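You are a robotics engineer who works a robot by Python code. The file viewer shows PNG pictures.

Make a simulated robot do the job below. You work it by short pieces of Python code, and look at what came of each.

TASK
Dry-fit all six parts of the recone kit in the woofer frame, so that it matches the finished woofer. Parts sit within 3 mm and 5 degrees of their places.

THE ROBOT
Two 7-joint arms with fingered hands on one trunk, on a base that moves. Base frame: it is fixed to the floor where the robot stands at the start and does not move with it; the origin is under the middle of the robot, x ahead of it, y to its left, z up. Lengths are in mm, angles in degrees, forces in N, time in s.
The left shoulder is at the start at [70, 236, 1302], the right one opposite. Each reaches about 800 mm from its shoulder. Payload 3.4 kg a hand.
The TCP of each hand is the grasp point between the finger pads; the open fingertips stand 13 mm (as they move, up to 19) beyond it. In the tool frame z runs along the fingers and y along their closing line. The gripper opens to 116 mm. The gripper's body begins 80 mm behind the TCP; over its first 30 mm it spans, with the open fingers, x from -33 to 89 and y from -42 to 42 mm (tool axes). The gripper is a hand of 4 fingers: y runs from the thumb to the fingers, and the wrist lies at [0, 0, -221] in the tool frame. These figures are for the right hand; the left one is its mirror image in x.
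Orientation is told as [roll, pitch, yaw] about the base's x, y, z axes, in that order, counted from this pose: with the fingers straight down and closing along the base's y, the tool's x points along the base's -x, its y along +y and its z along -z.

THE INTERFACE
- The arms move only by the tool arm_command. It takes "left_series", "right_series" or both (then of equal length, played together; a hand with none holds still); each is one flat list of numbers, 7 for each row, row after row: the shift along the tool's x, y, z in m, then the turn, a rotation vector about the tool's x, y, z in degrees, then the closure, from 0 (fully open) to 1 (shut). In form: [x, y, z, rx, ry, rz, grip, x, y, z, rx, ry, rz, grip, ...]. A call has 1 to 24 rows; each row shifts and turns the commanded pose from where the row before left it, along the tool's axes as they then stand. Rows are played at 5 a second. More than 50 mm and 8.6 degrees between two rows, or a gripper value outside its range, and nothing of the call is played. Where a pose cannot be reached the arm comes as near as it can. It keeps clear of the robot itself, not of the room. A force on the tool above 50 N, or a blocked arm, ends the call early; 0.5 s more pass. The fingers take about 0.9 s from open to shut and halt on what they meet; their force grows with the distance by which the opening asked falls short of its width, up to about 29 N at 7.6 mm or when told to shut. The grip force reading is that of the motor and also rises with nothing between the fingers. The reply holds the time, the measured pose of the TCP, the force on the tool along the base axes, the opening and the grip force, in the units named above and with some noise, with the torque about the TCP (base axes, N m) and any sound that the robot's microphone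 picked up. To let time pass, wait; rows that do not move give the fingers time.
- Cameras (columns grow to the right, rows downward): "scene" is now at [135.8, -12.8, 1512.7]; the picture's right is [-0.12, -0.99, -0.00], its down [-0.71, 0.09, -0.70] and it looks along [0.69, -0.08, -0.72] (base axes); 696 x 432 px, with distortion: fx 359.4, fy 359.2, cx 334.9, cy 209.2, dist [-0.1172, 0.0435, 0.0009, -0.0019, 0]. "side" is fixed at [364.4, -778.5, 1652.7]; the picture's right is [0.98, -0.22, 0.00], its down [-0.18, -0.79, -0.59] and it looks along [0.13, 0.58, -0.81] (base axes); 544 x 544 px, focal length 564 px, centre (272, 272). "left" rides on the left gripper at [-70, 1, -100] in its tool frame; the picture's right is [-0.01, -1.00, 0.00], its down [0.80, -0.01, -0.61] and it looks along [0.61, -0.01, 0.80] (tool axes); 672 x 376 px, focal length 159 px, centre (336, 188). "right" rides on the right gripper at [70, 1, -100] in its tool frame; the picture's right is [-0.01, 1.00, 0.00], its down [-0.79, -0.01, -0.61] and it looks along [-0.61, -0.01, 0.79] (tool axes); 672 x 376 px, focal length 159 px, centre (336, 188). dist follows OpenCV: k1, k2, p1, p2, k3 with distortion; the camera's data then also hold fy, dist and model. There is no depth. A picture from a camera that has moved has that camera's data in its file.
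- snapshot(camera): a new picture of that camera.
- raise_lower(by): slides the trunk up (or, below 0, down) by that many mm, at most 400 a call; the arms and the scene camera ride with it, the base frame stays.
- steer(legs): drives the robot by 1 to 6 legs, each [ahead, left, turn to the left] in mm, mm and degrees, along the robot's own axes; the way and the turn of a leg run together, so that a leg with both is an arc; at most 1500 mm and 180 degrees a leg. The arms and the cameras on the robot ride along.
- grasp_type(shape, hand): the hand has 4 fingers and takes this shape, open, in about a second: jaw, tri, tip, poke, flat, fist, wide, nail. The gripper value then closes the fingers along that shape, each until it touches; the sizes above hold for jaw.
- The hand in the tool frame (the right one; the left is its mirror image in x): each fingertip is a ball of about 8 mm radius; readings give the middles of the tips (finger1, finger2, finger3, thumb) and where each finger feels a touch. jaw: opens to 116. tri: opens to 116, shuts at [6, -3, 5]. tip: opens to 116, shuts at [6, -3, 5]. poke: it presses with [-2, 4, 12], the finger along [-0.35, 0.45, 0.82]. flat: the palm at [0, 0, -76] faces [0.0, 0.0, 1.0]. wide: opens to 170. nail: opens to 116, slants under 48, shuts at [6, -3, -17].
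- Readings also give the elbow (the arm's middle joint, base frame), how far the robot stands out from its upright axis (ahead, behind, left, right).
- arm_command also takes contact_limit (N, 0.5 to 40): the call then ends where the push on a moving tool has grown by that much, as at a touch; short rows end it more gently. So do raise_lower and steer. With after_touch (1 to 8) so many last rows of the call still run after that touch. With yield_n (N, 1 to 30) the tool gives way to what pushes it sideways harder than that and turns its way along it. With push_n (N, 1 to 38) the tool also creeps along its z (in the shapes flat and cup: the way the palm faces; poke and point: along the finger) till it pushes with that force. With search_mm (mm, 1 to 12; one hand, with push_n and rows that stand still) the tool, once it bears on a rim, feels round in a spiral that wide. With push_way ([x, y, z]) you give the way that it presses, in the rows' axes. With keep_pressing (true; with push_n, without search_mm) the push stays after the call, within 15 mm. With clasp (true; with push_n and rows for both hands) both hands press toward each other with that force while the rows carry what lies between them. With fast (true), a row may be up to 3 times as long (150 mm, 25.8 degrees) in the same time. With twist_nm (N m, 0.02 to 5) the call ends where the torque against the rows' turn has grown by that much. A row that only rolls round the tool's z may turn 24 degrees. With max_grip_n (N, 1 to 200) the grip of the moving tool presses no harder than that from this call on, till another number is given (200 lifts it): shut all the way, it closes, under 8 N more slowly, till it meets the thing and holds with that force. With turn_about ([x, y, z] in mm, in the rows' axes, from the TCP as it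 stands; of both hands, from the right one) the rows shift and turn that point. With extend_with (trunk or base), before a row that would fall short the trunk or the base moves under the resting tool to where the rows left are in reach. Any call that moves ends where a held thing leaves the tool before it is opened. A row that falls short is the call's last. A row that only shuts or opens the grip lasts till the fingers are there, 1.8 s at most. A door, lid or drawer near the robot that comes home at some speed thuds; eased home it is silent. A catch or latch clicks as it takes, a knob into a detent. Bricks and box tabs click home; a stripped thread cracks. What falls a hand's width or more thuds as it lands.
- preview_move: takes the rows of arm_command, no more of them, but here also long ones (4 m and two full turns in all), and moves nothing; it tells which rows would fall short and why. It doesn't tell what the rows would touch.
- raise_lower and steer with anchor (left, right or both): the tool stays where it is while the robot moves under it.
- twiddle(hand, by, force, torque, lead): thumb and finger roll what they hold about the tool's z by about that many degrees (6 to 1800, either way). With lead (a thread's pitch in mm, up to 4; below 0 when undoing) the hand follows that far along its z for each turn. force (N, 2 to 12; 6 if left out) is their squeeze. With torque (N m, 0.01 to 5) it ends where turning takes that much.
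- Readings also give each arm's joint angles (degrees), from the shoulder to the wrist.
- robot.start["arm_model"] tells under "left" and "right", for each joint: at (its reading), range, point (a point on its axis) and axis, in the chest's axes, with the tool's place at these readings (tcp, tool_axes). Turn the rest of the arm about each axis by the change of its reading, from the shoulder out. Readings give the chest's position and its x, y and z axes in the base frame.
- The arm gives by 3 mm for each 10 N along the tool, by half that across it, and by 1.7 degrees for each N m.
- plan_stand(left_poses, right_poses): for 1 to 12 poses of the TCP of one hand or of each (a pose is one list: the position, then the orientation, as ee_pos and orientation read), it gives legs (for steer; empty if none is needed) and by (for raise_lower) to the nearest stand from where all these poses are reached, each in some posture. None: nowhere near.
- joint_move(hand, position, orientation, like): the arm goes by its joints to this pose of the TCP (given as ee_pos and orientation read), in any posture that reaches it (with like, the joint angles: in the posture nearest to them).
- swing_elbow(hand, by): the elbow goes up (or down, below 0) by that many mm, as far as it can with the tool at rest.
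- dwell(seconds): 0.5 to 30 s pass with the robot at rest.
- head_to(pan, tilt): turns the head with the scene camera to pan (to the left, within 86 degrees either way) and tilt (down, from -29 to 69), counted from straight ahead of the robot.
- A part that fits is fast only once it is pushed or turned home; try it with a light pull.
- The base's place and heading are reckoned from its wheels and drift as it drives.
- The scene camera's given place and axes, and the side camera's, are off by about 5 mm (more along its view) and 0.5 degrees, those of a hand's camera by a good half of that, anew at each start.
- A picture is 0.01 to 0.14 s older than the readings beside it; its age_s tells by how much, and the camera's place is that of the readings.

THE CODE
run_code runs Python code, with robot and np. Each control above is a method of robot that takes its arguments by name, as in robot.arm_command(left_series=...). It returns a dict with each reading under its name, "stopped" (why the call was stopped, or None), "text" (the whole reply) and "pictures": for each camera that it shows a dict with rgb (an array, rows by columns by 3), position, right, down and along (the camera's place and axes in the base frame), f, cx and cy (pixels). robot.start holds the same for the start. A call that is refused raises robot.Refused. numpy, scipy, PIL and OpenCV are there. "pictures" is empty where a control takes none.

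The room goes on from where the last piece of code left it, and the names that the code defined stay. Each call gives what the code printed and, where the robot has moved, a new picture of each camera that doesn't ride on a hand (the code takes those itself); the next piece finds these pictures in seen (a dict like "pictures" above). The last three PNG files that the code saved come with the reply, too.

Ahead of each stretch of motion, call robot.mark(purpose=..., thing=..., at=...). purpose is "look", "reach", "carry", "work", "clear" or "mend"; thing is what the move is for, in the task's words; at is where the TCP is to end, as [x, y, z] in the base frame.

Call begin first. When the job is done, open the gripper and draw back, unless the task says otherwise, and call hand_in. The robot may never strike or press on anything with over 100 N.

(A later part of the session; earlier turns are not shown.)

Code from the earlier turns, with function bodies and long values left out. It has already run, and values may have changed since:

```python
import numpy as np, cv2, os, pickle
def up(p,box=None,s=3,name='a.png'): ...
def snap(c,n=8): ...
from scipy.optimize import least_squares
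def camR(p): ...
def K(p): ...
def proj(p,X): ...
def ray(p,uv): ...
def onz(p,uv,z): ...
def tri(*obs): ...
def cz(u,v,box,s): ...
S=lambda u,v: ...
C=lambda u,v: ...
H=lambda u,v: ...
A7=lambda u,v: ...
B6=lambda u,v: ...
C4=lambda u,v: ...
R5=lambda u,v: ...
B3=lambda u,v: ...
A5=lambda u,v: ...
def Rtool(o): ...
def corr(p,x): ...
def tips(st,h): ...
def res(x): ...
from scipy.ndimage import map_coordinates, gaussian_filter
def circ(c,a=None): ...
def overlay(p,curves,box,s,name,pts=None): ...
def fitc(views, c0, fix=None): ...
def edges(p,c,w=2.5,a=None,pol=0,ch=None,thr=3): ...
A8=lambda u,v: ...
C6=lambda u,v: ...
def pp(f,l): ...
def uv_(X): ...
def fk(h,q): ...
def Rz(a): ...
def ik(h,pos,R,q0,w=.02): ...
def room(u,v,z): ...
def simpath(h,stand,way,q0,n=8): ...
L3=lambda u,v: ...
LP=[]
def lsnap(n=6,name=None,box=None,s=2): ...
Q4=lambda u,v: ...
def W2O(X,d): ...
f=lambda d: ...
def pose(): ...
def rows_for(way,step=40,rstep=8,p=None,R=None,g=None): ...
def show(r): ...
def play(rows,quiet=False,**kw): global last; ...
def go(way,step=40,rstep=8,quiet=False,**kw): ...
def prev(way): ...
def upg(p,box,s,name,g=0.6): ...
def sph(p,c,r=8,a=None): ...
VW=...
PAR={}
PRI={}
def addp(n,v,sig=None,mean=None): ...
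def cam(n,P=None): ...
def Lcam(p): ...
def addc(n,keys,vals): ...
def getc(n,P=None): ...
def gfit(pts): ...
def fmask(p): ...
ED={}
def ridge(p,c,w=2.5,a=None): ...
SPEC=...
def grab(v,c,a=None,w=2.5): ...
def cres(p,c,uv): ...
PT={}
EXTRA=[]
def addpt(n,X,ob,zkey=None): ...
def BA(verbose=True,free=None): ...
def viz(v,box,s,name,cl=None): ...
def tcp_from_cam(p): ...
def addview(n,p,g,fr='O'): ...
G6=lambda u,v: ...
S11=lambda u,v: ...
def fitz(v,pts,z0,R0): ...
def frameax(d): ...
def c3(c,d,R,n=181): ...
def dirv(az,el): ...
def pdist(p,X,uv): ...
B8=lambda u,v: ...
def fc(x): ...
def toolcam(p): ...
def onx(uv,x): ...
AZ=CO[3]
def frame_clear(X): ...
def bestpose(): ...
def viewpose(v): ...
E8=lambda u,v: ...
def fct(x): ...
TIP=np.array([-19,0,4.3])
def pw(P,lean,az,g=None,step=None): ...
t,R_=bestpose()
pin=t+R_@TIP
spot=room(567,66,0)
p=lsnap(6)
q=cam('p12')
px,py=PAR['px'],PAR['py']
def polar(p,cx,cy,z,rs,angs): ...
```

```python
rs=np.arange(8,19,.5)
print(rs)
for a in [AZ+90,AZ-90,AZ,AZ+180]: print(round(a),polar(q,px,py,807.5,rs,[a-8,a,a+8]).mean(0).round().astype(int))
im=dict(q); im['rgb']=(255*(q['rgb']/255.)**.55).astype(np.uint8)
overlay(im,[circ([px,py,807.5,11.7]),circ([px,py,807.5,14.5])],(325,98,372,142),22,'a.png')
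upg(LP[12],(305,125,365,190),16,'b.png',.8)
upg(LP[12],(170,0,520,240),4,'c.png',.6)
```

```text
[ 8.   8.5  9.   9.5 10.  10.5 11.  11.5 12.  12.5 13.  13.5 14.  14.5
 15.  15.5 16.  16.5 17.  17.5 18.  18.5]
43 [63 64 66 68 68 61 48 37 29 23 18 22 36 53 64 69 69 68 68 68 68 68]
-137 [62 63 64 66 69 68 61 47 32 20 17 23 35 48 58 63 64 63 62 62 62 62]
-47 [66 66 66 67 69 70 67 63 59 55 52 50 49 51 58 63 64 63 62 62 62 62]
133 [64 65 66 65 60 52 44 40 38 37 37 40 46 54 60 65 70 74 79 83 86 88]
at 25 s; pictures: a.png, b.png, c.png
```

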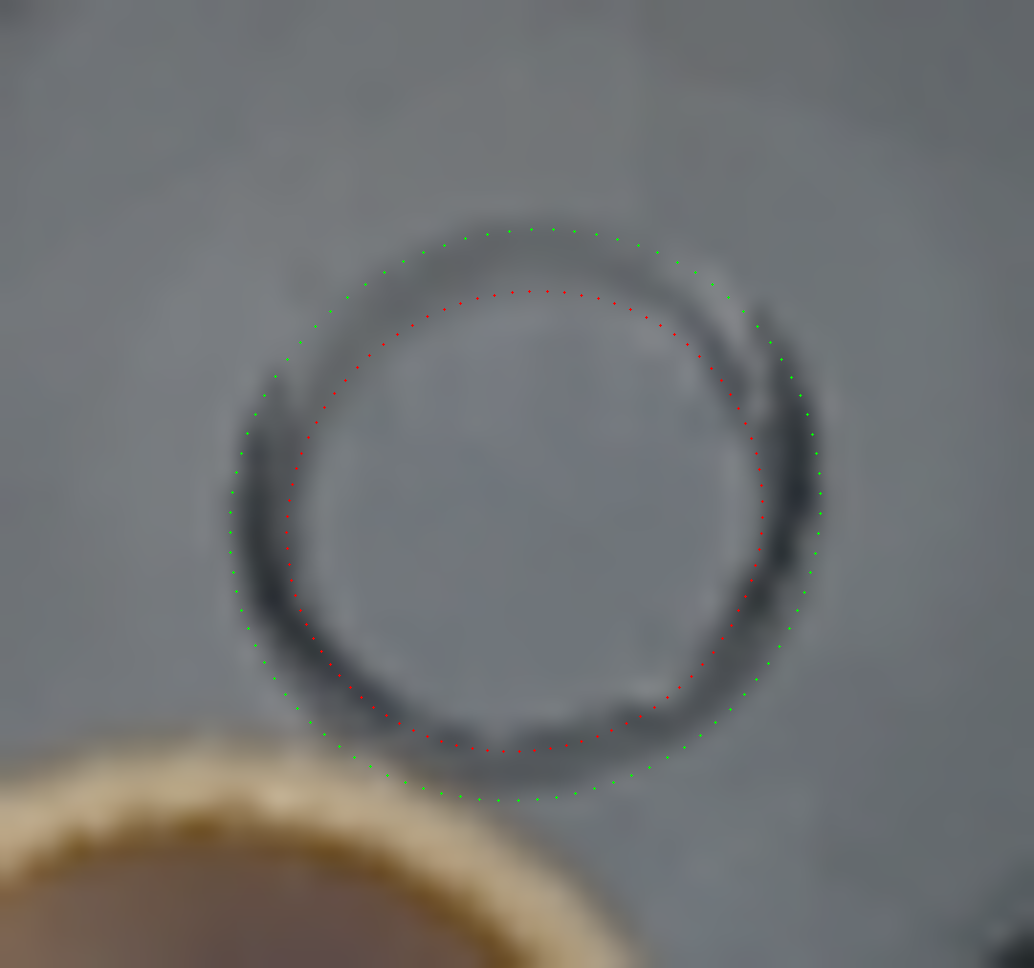

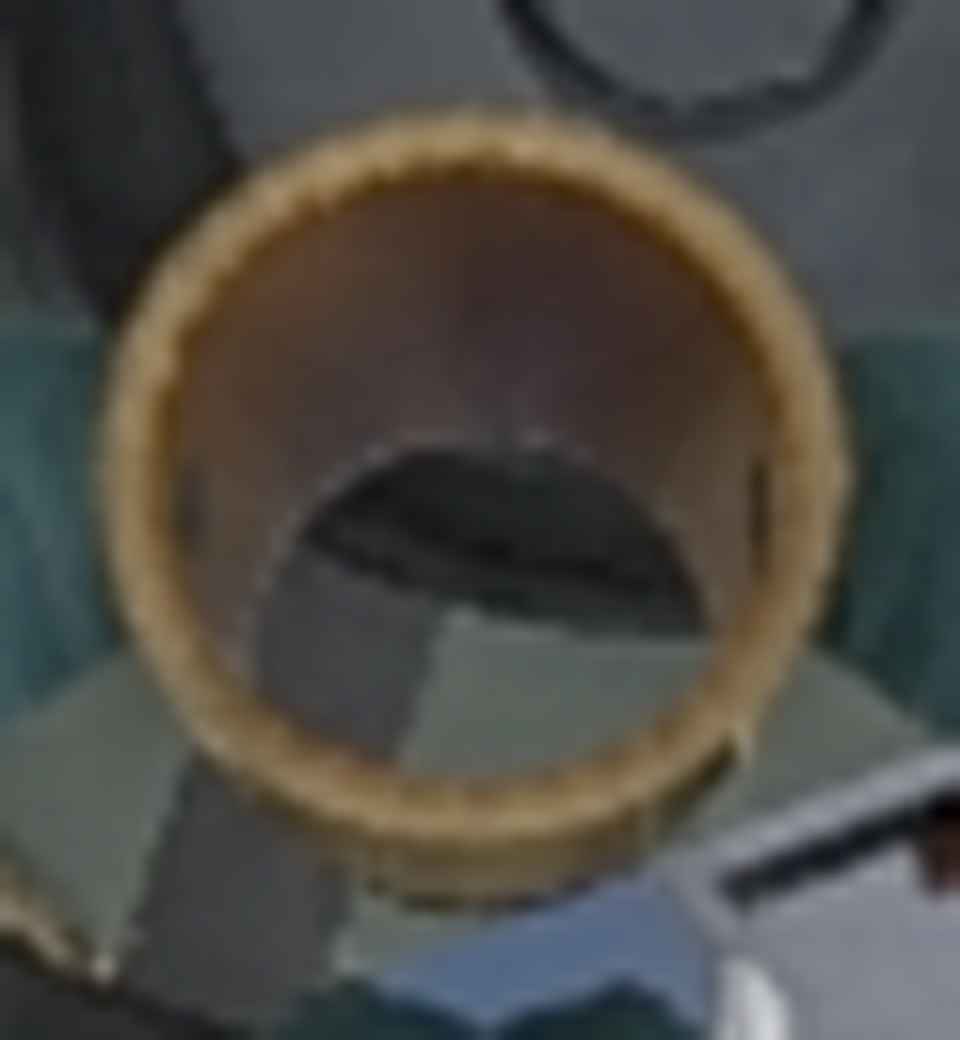

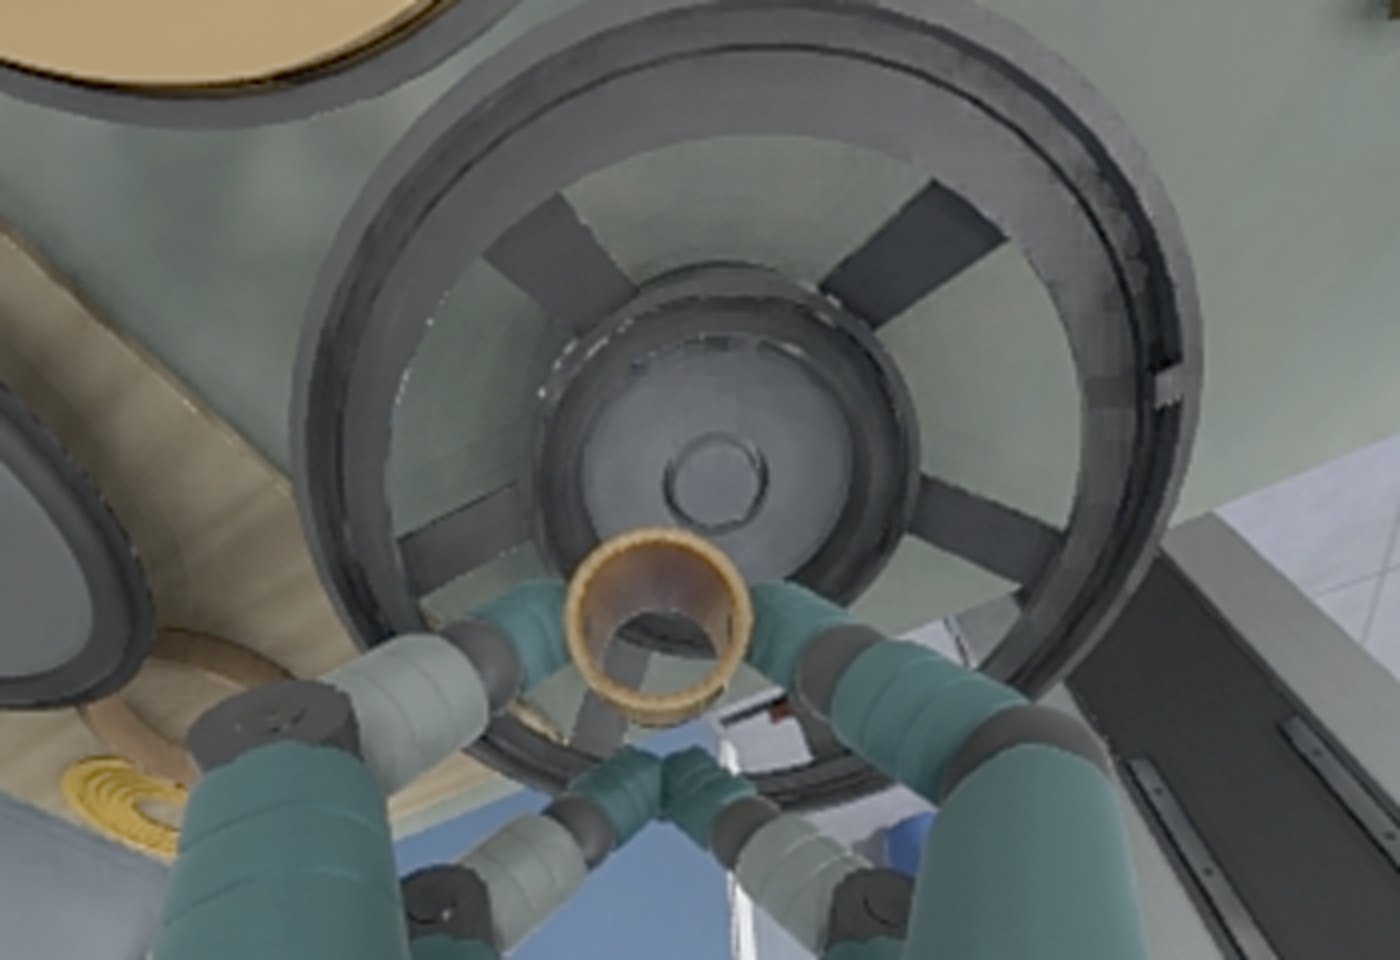

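```python
F16=lambda u,v:cz(u,v,(305,125),16); qt=toolcam(LP[12])
def tdir(a,b):
    d=np.array([np.sin(np.radians(a)),np.sin(np.radians(b)),np.cos(np.radians(a))]); return d/np.linalg.norm(d)
def fct(x):
    c=x[:3]; d=tdir(x[3],x[4])
    return np.r_[pdist(qt,c3(c,d,14.9),pp(F16,[(101,480),(475,108),(850,480),(480,843),(210,215),(740,215),(215,750),(735,735)])),
      pdist(qt,c3(c+23.8*d,d,14.9),pp(F16,[(470,905),(360,882),(600,878)])),pdist(qt,c3(c+37.2*d,d,x[5]),pp(F16,[(485,436),(360,470),(610,468),(255,600),(712,600)])),(x[5]-12.6)/.5]
so=least_squares(fct,[-25,0,-3,44,0,12.6]); print(so.x.round(1),so.fun.round(1)); HC=so.x
dT=tdir(HC[3],HC[4]); cT=HC[:3]; bT=cT+37.2*dT; e=np.array([-19.2,0,4])-cT; print('bottom',bT,'along',e@dT,'perp',e-(e@dT)*dT)
overlay(qt,[c3(cT,dT,14.9),c3(cT+23.8*dT,dT,14.9),c3(bT,dT,HC[5]),c3(bT,dT,13.6)],(305,125,365,190),16,'a.png')
qt2=toolcam(LP[12]); 
print('closed PIP',onx([cz(435,905,(170,0),4),cz(880,905,(170,0),4)],10).round(1))
def bw(B,lean,az,g=None,step=None):
    R=Rtool([0,lean,az]); w=[np.array(B,float)-R@bT,R,g]
    return w+[step] if step else w
for be in [26,28,30]:
    t,R_,_=bw([px,py,811],-be,AZ)
    print(be,'pinch',(t+R_@TIP).round(1),[round(frame_clear(t+R_@np.array(v)),1) for v in [(19,5,4),(19,5,13),(19,20,-11),(19,42,-38),(33,42,-80),(-19,20,4),(-19,52,-39)]])
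for az in [AZ,-70,-20,-100]:
    print(az); prev([bw([px,py,850],-10,(az+AZ)/2),bw([px,py,825],-28,az),bw([px,py,809],-28,az),bw([px,py,800],0,az)])
```

```text
[-25.    0.9  -4.8  41.   -0.7  12.6] [-0.1 -0.1  0.2 -0.  -0.   0.1  0.4 -0.1 -0.1 -0.  -0.3 -0.3 -0.1  0.
  0.3  0.2  0.1]
bottom [-0.61932158  0.47818343 23.23976966] along 10.496939116723308 perp [-1.05703496 -0.80412517  0.90642459]
closed PIP [[ 10.   35.4 -34. ]
 [ 10.  -34.4 -33.5]]
26 pinch [ 575.4 -242.1  836.1] [np.float64(10.6), np.float64(3.7), np.float64(17.9), np.float64(14.9), np.float64(30.1), np.float64(26.5), np.float64(33.1)]
28 pinch [ 574.8 -241.5  836.4] [np.float64(9.9), np.float64(2.9), np.float64(16.5), np.float64(13.1), np.float64(27.4), np.float64(26.9), np.float64(32.4)]
30 pinch [ 574.2 -240.8  836.6] [np.float64(9.2), np.float64(2.1), np.float64(15.2), np.float64(11.3), np.float64(24.8), np.float64(27.3), np.float64(31.7)]
-46.63738160017904
every row is in reach
left fingertips at the last pose, as now bent (base frame): [[596.0, -235.0, 820.0], [559.0, -218.0, 821.0], [551.0, -225.0, 821.0], [567.0, -263.0, 821.0]]
-70
every row is in reach
left fingertips at the last pose, as now bent (base frame): [[594.0, -246.0, 820.0], [567.0, -215.0, 820.0], [556.0, -219.0, 820.0], [556.0, -259.0, 821.0]]
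-20
left hand would fall short: row 6, 7 (row 6: joint 5 at its end (1 is at the shoulder); short by 4.0 mm and 3.0 degrees; another posture of the arm reaches the last pose; with extend_with the robot looks for a place from which the rows are in reach)
left fingertips at the last pose, as now bent (base frame): [[593.0, -223.0, 820.0], [552.0, -224.0, 821.0], [549.0, -234.0, 821.0], [579.0, -261.0, 821.0]]
-100
every row is in reach
left fingertips at the last pose, as now bent (base frame): [[585.0, -256.0, 821.0], [577.0, -216.0, 820.0], [566.0, -215.0, 820.0], [546.0, -250.0, 821.0]]
at 25 s; pictures: scene, side, a.png
```

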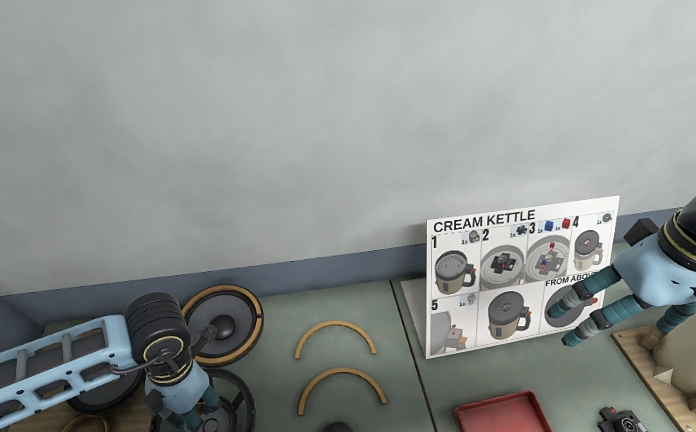

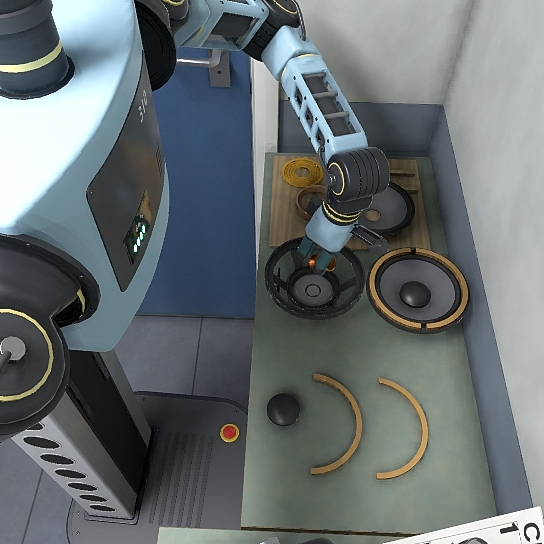

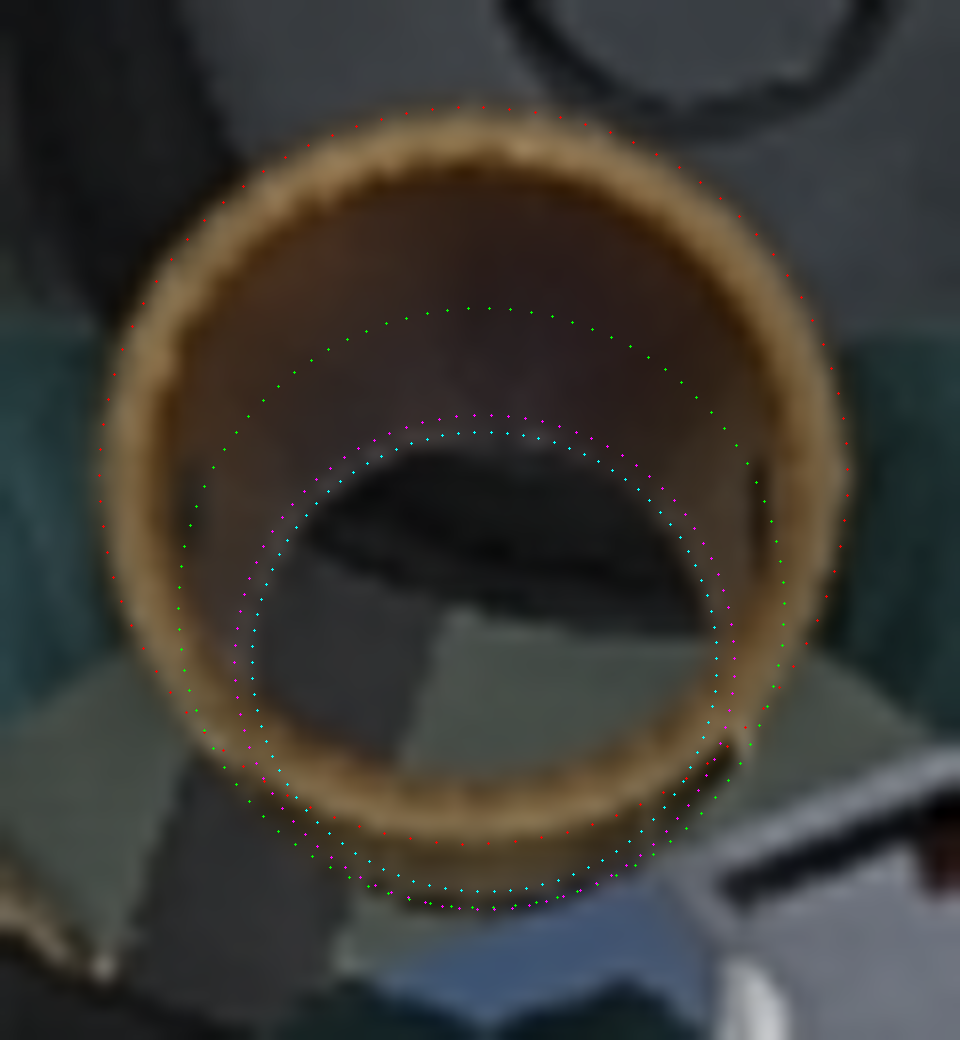

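```python
bT=bT+.6*dT; cT=cT+.6*dT
AZ2=-60
robot.mark(purpose='mend',thing='voice coil',at=[float(x) for x in bw([px,py,811],-24,AZ2)[0]])
p0,R0_=viewpose('p12')
play(rows_for([bw([px,py,842],-14,-56,1),bw([px+.15,py-.25,819],-24,AZ2,1,10)],p=p0,R=R0_))
p=lsnap(8); upg(p,(305,125,365,190),16,'b.png',.6); upg(p,(170,0,520,240),4,'c.png',.6)
```

```text
stopped None
time 27.1
left_ee_pos [563.2, -225.9, 841.8]
left_orientation [-0.4, -24.0, -59.8]
left_wrist_force [-0.5, 0.6, 0.1]
left_wrist_torque [-0.02, 0.02, 0.04]
left_width 17.7
left_grasp_force 11.7
left_fingertips [[-18.8, 19.9, 4.6], [19.3, 4.7, 4.2], [18.6, -5.5, 4.2], [-18.5, -20.5, 4.9]]
left_joint angles [25.1, 73.8, -82.0, 127.3, -156.6, 39.8, -55.9]
elbow uv [ 435.  224. 1213.] chest [216.4, -328.6, 1302.8]
>> left_touch: [[-18.6, 15.6, 4.1], -, -, [-19.6, -13.8, 3.8]]
>> left joints allow a turn about the tool's z of: [130.0, -320.0]
LP 13 [ 577.8 -245.7  961.5] [0. 0. 0.]
at 27 s; pictures: scene, side, b.png, c.png
```

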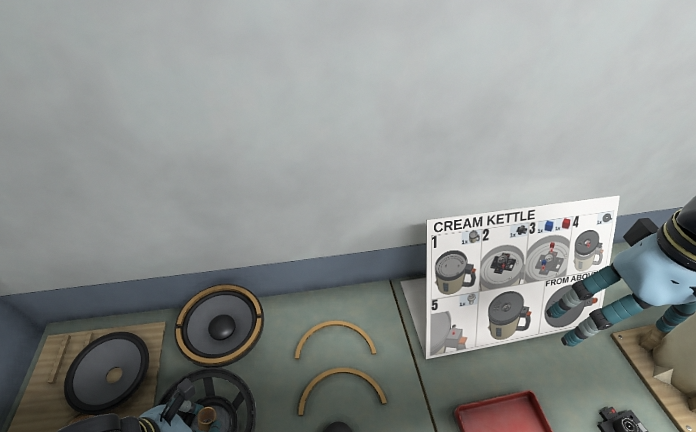

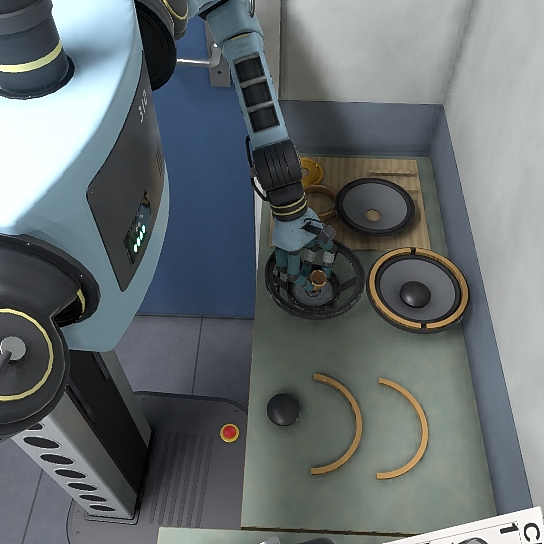

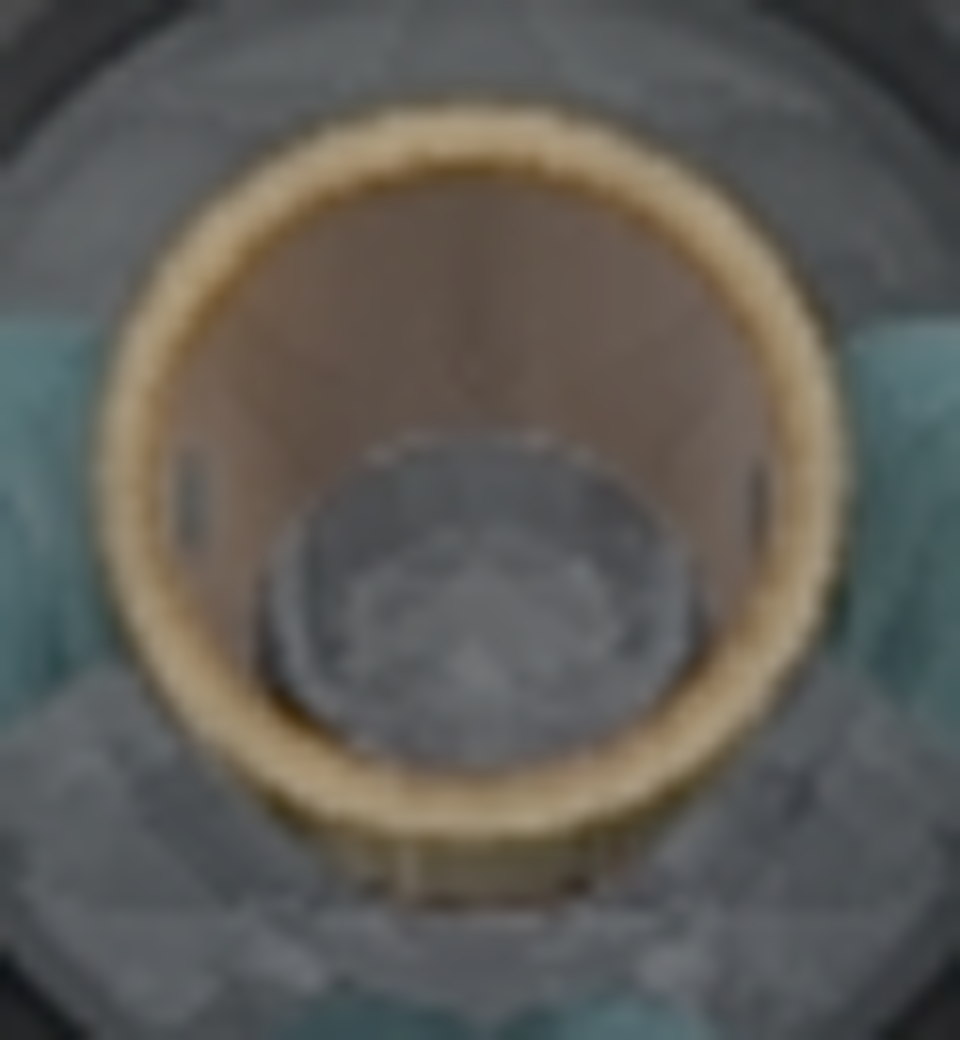

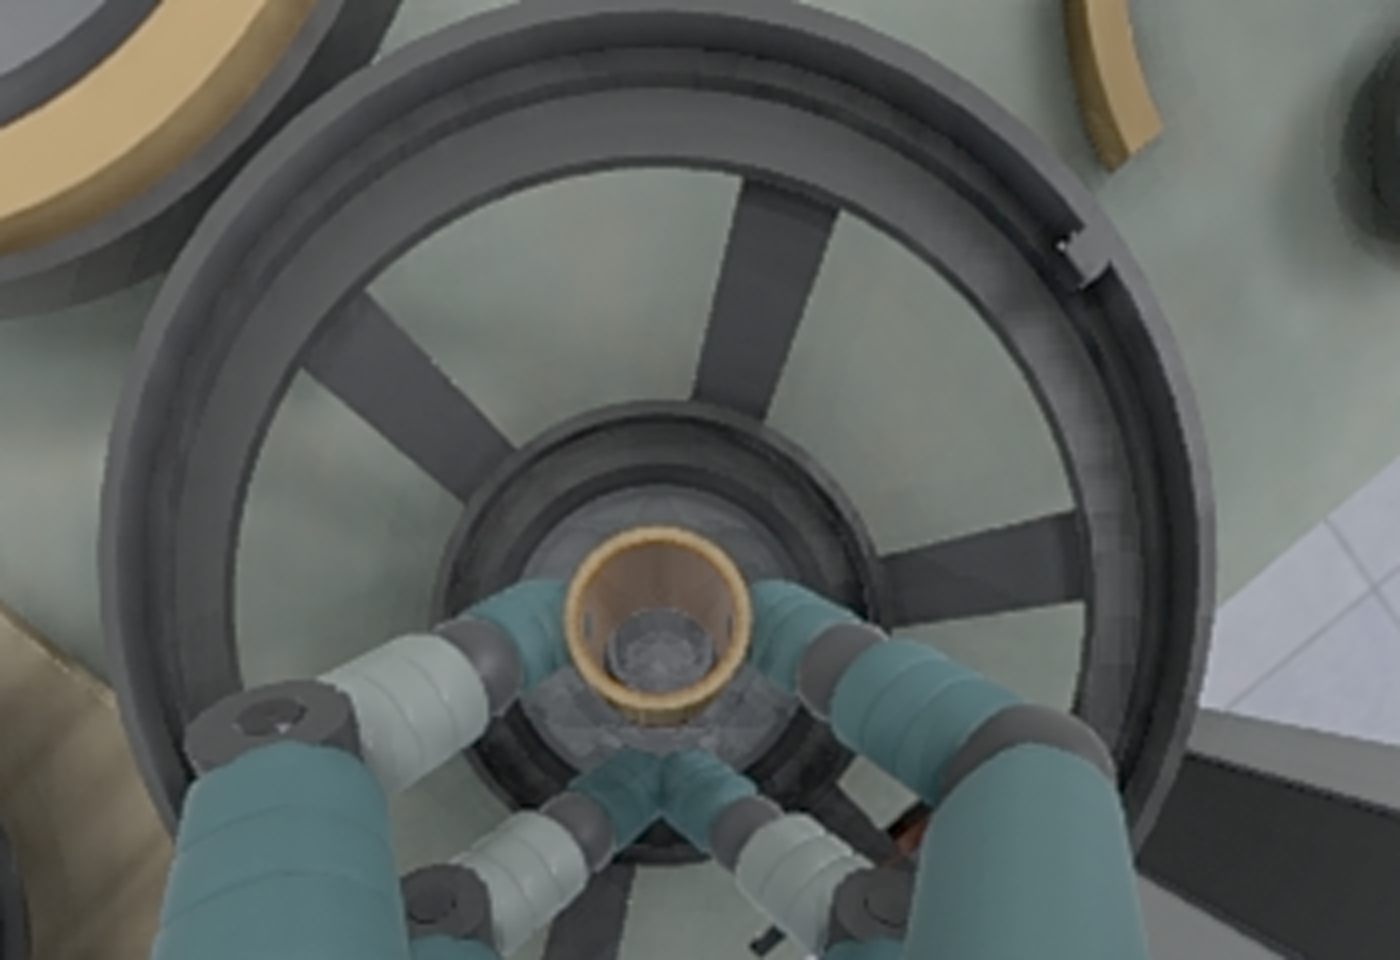

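```python
addview('p13',LP[13],'L')
PAR.update(riz=848.5,rir=73.3,sez=818,ser=50.3,rz=858.5,rr=87.5)
for k in ['riz','rir','sez','ser','rz','rr']: PRI[k]=(PAR[k],10)
for k in [k for k in ED if k[1]=='rim']: ED.pop(k)
SPEC['rim']=(1,None,4); SPEC['rin']=(-1,None,4); SPEC['seat']=(1,None,4)
def grabf(v,w):
    grab(v,'rin',w=w,a=np.arange(0,360,6.)); grab(v,'seat',w=w,a=np.arange(0,360,6.))
for w in [3,1.5]:
    for c in ['fgo','fgi','fco','g1o','g1i']: grab('p13',c,w=w)
    grabf('p13',w); grab('p13','rim',w=w)
    for v in ['p7','p12']: grabf(v,w)
    grab('p12','gap',w=w)
    BA(False,free=['vp13*','vp12*','vp7*','riz','rir','sez','ser','rz','rr','pz'])
print({k:round(PAR[k],1) for k in ['riz','rir','sez','ser','rz','rr','pz']},[round(PAR[f'vp13{i}'],2) for i in range(6)])
q=cam('p13'); t,R_=viewpose('p13'); print('bottom centre',t+R_@bT,px,py,'axis',R_@dT)
im=dict(q); im['rgb']=(255*(q['rgb']/255.)**.55).astype(np.uint8)
overlay(im,[circ([px,py,807.5,11.4]),circ([px,py,807.5,14.2]),c3(t+R_@bT,R_@dT,12.6),circ([px,py,807.5,35.4])],(295,115,375,195),13,'a.png')
overlay(im,[circ(getc(c)) for c in ['rim','rin','seat']],(170,0,520,240),4,'b.png',np.concatenate([ED['p13',c] for c in ['rim','rin','seat']]))
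```

```text
{'riz': np.float64(848.0), 'rir': np.float64(73.2), 'sez': np.float64(819.1), 'ser': np.float64(50.0), 'rz': np.float64(878.7), 'rr': np.float64(69.6), 'pz': np.float64(806.0)} [np.float64(0.59), np.float64(0.51), np.float64(0.91), np.float64(0.34), np.float64(-0.01), np.float64(-0.01)]
bottom centre [ 569.04208531 -233.35420557  819.68249405] 570.1016884801279 -235.8174689917162 axis [-0.16473813  0.24853608 -0.95443236]
at 27 s; pictures: a.png, b.png
```

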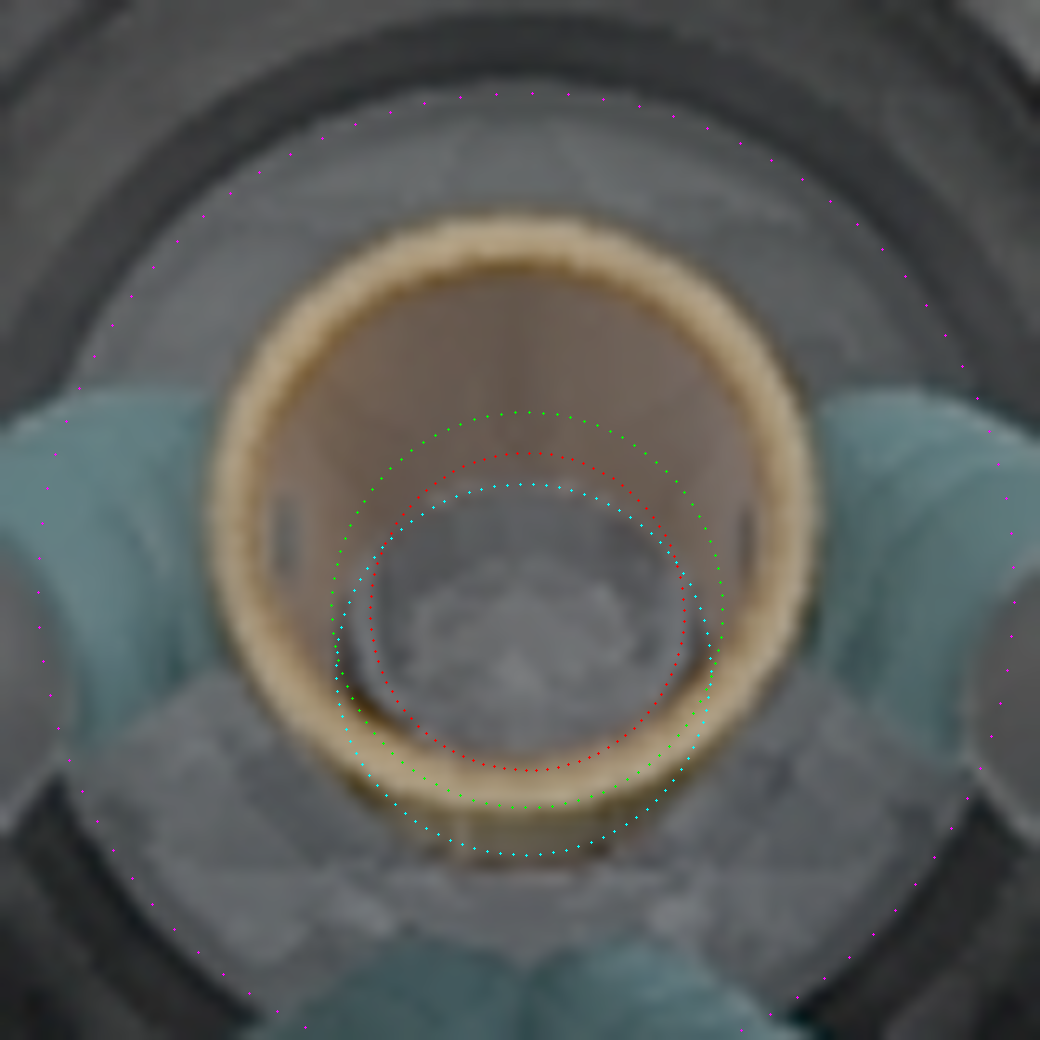

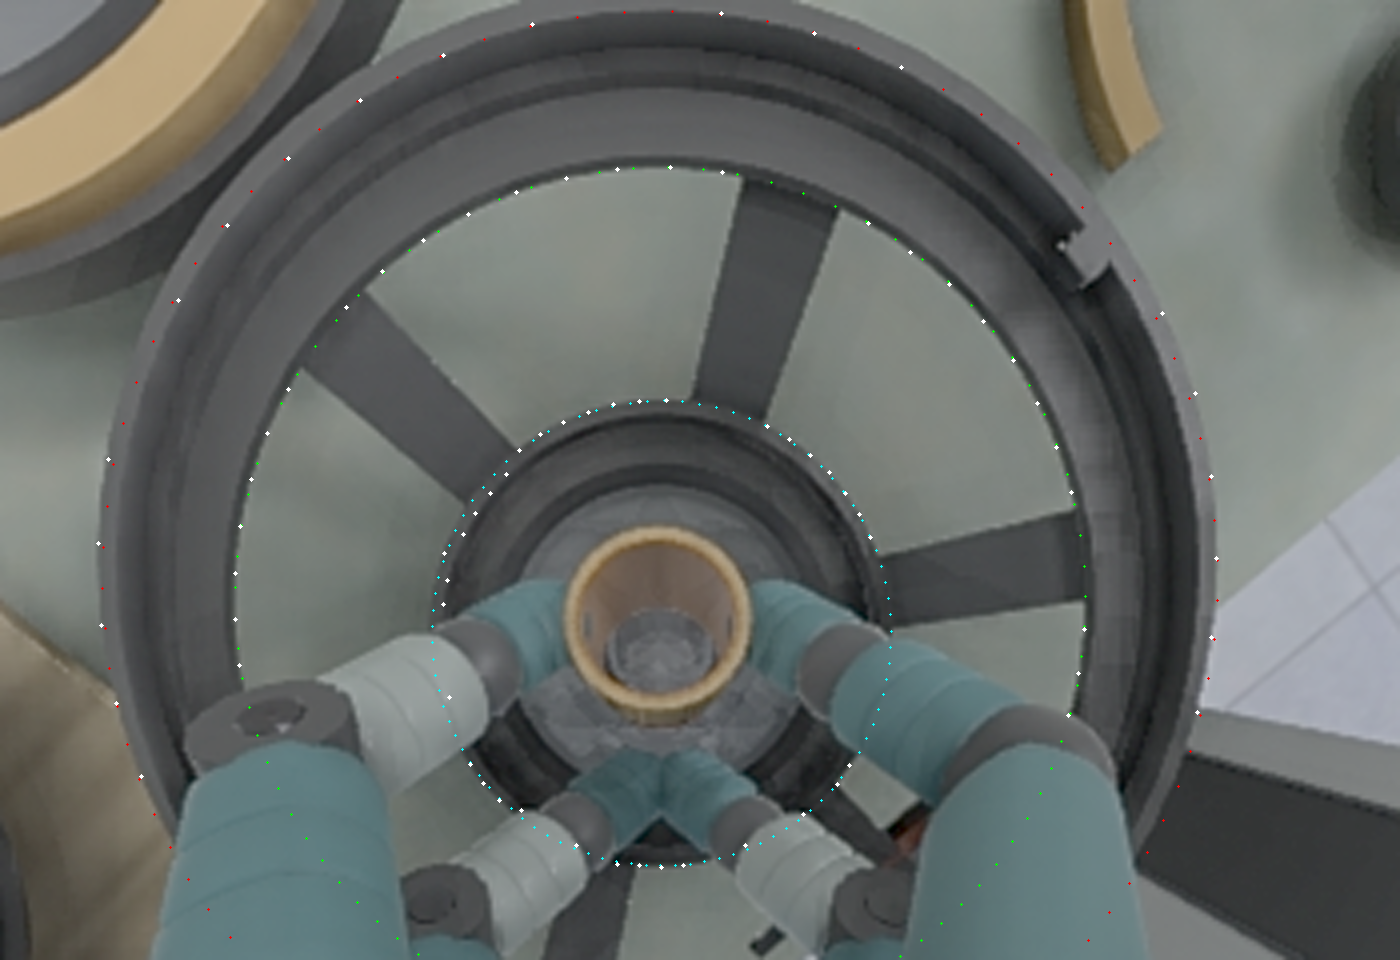

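```python
ED.pop(('p13','rim')); PAR.update(rz=858.5,rr=87.5)
def locate(p,n,cl=('fgo','fgi','fco','g1o','g1i','g2o','g2i'),fr=True,ws=(3,1.5),init=None):
    addview(n,p,'L')
    for w in ws:
        for c in cl: grab(n,c,w=w)
        if fr: grabf(n,w)
        keep=dict(ED); 
        for k in list(ED):
            if k[0]!=n: ED.pop(k)
        vw=dict(VW); pt=dict(PT); PT.clear()
        for k in list(VW):
            if k!=n: VW.pop(k)
        ex=list(EXTRA); EXTRA.clear()
        try: BA(False,free=[f'v{n}{i}' for i in range(6)])
        finally: ED.update(keep); VW.update(vw); PT.update(pt); EXTRA.extend(ex)
    print(n,[round(float(PAR[f'v{n}{i}']),2) for i in range(6)],{c:(len(e),round(float(np.median(np.abs(cres(cam(n),getc(c),e)))),2)) for (v,c),e in ED.items() if v==n})
    return viewpose(n)
t,R_=locate(LP[13],'p13'); print(t+R_@bT)
cd=dirv(AZ2,0); C0=np.array([px,py,0])
play(rows_for([bw(C0+.3*cd+[0,0,813.5],-24,AZ2,1,4)],p=t,R=R_),contact_limit=2)
p=lsnap(8); t,R_=locate(p,'p14'); B=t+R_@bT; print('bottom',B,'along',(B-C0)@cd,'side',(B-C0)@np.cross([0,0,1],cd),'axis',R_@dT)
def showcoil(v,name='a.png'):
    q=cam(v); t,R_=viewpose(v); im=dict(q); im['rgb']=(255*(q['rgb']/255.)**.55).astype(np.uint8)
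    overlay(im,[circ([px,py,807,12]),c3(t+R_@cT,R_@dT,15),c3(t+R_@bT,R_@dT,12.6),circ([px,py,807,36])],(295,115,375,195),13,name)
showcoil('p14')
```

```text
p13 [0.87, 0.57, 0.91, 0.33, 0.04, 0.01] {'fgo': (11, 0.1), 'fgi': (10, 0.28), 'fco': (6, 0.37), 'g1o': (3, 0.29), 'g1i': (3, 0.1), 'rin': (32, 0.1), 'seat': (33, 0.39)}
[ 568.89496478 -233.38837112  819.69487642]
stopped None
time 28.0
left_ee_pos [566.0, -229.4, 834.5]
left_orientation [-0.1, -24.3, -59.8]
left_wrist_force [0.0, -0.5, -1.0]
left_wrist_torque [0.02, 0.02, 0.03]
left_width 17.7
left_grasp_force 11.9
left_fingertips [[-18.8, 19.9, 4.6], [19.3, 4.7, 4.2], [18.6, -5.5, 4.2], [-18.5, -20.5, 4.9]]
left_joint angles [24.6, 72.5, -82.0, 125.8, -157.8, 39.3, -55.4]
elbow uv [ 439.  219. 1204.] chest [216.4, -328.6, 1302.8]
>> left_touch: [[-17.8, 15.0, 4.2], -, -, [-18.8, -14.7, 3.9]]
>> left joints allow a turn about the tool's z of: [130.0, -320.0]
LP 14 [ 578.6 -248.3  954.8] [0. 0. 0.]
p14 [0.63, 1.07, 0.53, 0.24, -0.03, 0.07] {'fgo': (10, 0.15), 'fgi': (9, 0.31), 'fco': (5, 0.22), 'g1o': (3, 0.25), 'g1i': (3, 0.1), 'rin': (31, 0.12), 'seat': (32, 0.33)}
bottom [ 570.69622969 -236.18965055  813.34758201] along 0.6195892864281507 side 0.3287970082600888 axis [-0.15723792  0.24429441 -0.9568658 ]
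at 28 s; pictures: scene, side, a.png
```

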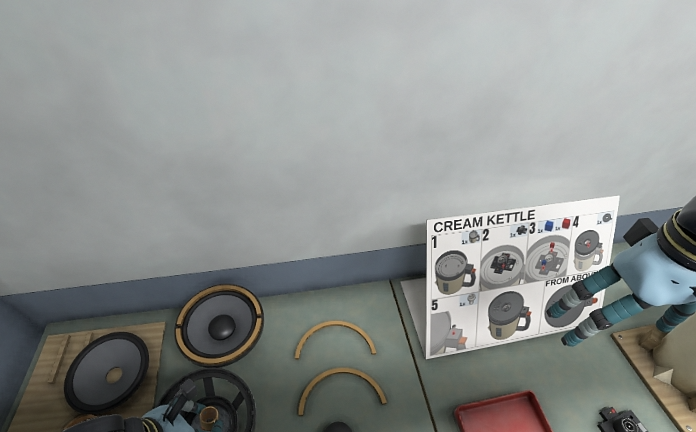

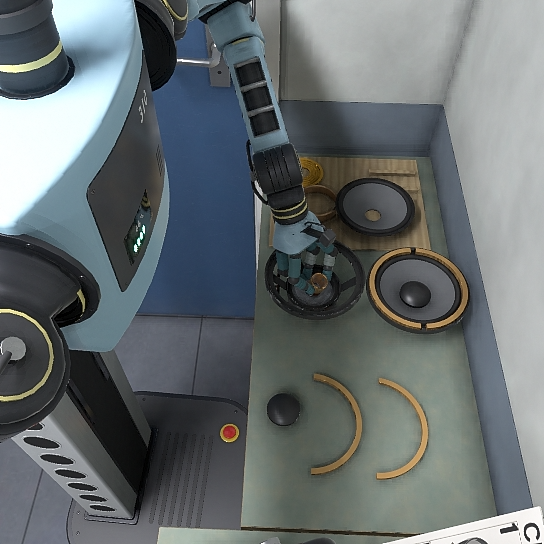

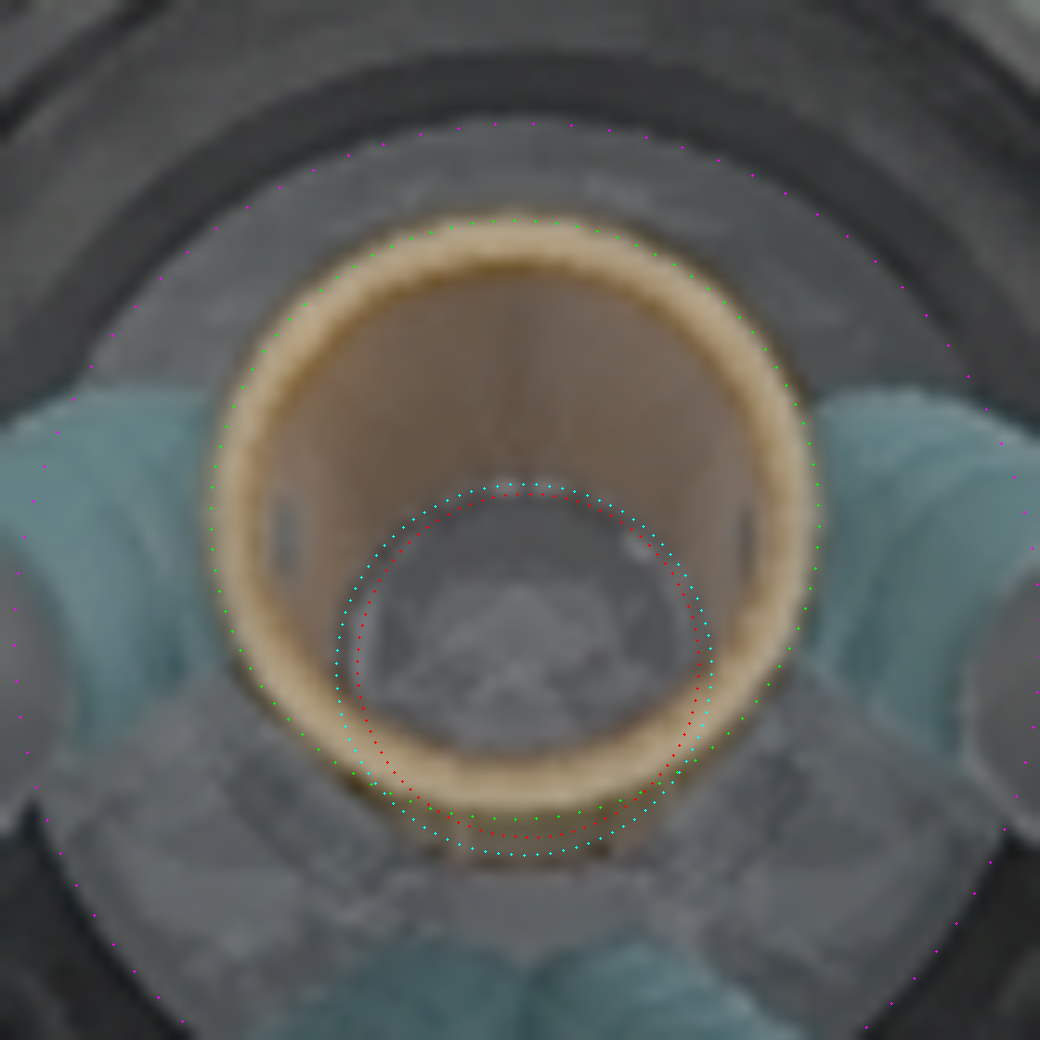

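```python
rows=rows_for([bw(C0+.3*cd+[0,0,807.0],-24,AZ2,1,1.6)],p=t,R=R_)
play(rows+[[0,0,0,0,0,0,1]]*2,contact_limit=2)
p=lsnap(8); t,R_=locate(p,'p15'); B=t+R_@bT; print('bottom',B,'along',(B-C0)@cd,'side',(B-C0)@np.cross([0,0,1],cd),'axis',R_@dT)
showcoil('p15')
```

```text
stopped stopped in row 6 (left hand): the force on the tool changed by as much as was asked; the commanded pose now lies on the row's line, as far along as the tool got
time 29.6
left_ee_pos [564.4, -229.2, 830.0]
left_orientation [0.4, -23.9, -60.0]
left_wrist_force [0.6, 0.1, 1.4]
left_wrist_torque [0.05, -0.03, 0.0]
left_width 17.7
left_grasp_force 11.8
left_fingertips [[-18.8, 19.9, 4.6], [19.3, 4.7, 4.2], [18.6, -5.5, 4.2], [-18.5, -20.5, 4.9]]
left_joint angles [24.2, 71.6, -82.0, 125.1, -158.8, 39.9, -55.1]
elbow uv [ 438.  220. 1202.] chest [216.4, -328.6, 1302.8]
>> left_mean force: [-0.19, 0.78, 3.02]
>> left_touch: [[-19.2, 15.6, 4.3], -, -, [-19.2, -15.5, 3.5]]
>> left joints allow a turn about the tool's z of: [130.0, -320.0]
>> stopped in row 6 (left hand): the force on the tool changed by as much as was asked; the commanded pose now lies on the row's line, as far along as the tool got
LP 15 [ 578.4 -251.3  949.8] [0. 0. 0.]
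p15 [0.27, 0.36, 0.82, 0.62, -0.01, -0.01] {'rin': (16, 0.48), 'seat': (38, 0.81), 'g1o': (3, 0.03)}
bottom [ 570.94988463 -237.38676008  808.09916627] along 1.783144024081497 side -0.05008613360810516 axis [-0.15839285  0.25898324 -0.9528419 ]
at 30 s; pictures: scene, side, a.png
```

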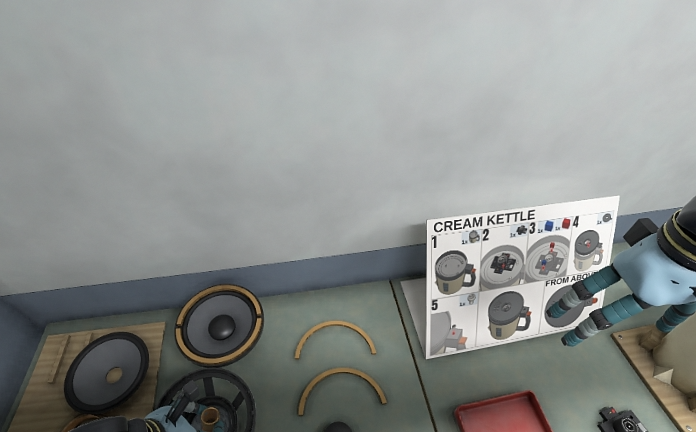

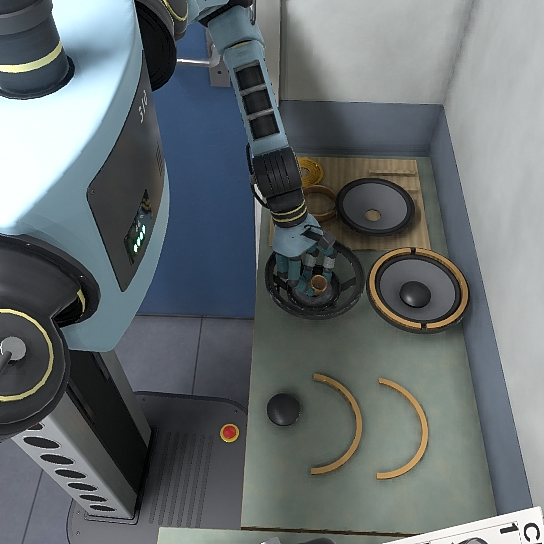

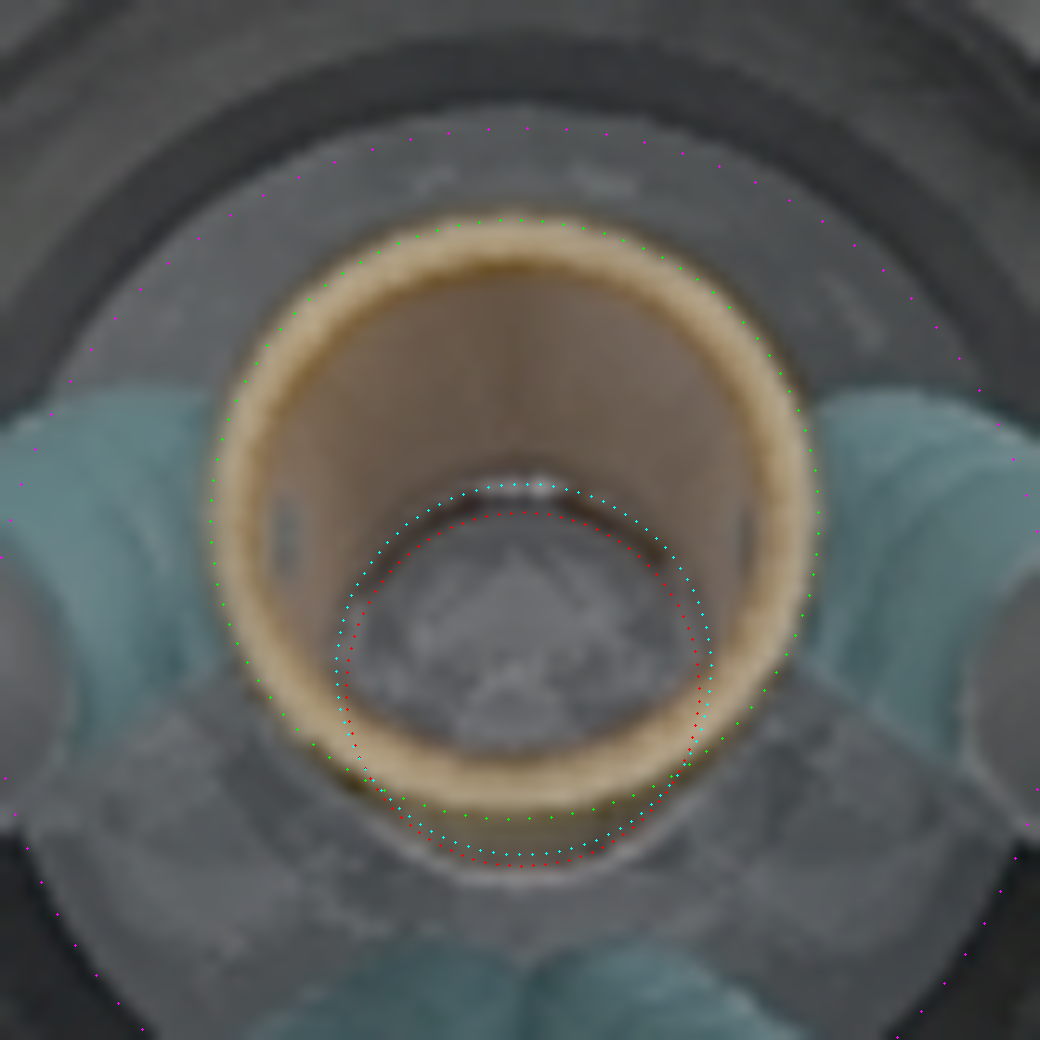

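```python
def locate(p,n,cl=('fgo','fgi','fco','g1o','g1i','g2o','g2i'),fr=True,ws=(6,3,1.5)):
    for k in [k for k in ED if k[0]==n]: ED.pop(k)
    addview(n,p,'L')
    for i in range(6): PRI[f'v{n}{i}']=(0,[1,1,1,.2,.2,.2][i])
    for j,w in enumerate(ws):
        for c in cl:
            if j>0 or c[:2]!='fg': grab(n,c,w=w)
        if fr:
            grab(n,'rin',w=w,a=np.arange(0,360,5.))
            if j>0 and fr!='rin': grab(n,'seat',w=min(w,2),a=np.arange(0,360,6.))
        keep=dict(ED); vw=dict(VW); pt=dict(PT); ex=list(EXTRA); PT.clear(); EXTRA.clear()
        for k in list(ED):
            if k[0]!=n: ED.pop(k)
        for k in list(VW):
            if k!=n: VW.pop(k)
        try: BA(False,free=[f'v{n}{i}' for i in range(6)])
        finally: ED.update(keep); VW.update(vw); PT.update(pt); EXTRA.extend(ex)
    print(n,[round(float(PAR[f'v{n}{i}']),2) for i in range(6)],{c:(len(e),round(float(np.median(np.abs(cres(cam(n),getc(c),e)))),2)) for (v,c),e in ED.items() if v==n})
    return viewpose(n)
t,R_=locate(LP[15],'p15'); B=t+R_@bT; print(t,'bottom',B,'along',(B-C0)@cd,'side',(B-C0)@np.cross([0,0,1],cd),'axis',R_@dT)
showcoil('p15'); upg(LP[15],(315,145,357,190),22,'b.png',.55)
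```

```text
p15 [0.15, 2.8, 1.13, 0.07, -0.03, -0.07] {'rin': (34, 0.12), 'fgo': (9, 0.16), 'fgi': (8, 0.43), 'fco': (6, 0.44), 'seat': (33, 0.4)}
[ 565.03546916 -228.20588682  829.79264119] bottom [ 570.43355457 -236.40967264  808.22332196] along 0.678796452501091 side -0.008697358083876682 axis [-0.15393758  0.2509963  -0.95570617]
at 30 s; pictures: a.png, b.png
```

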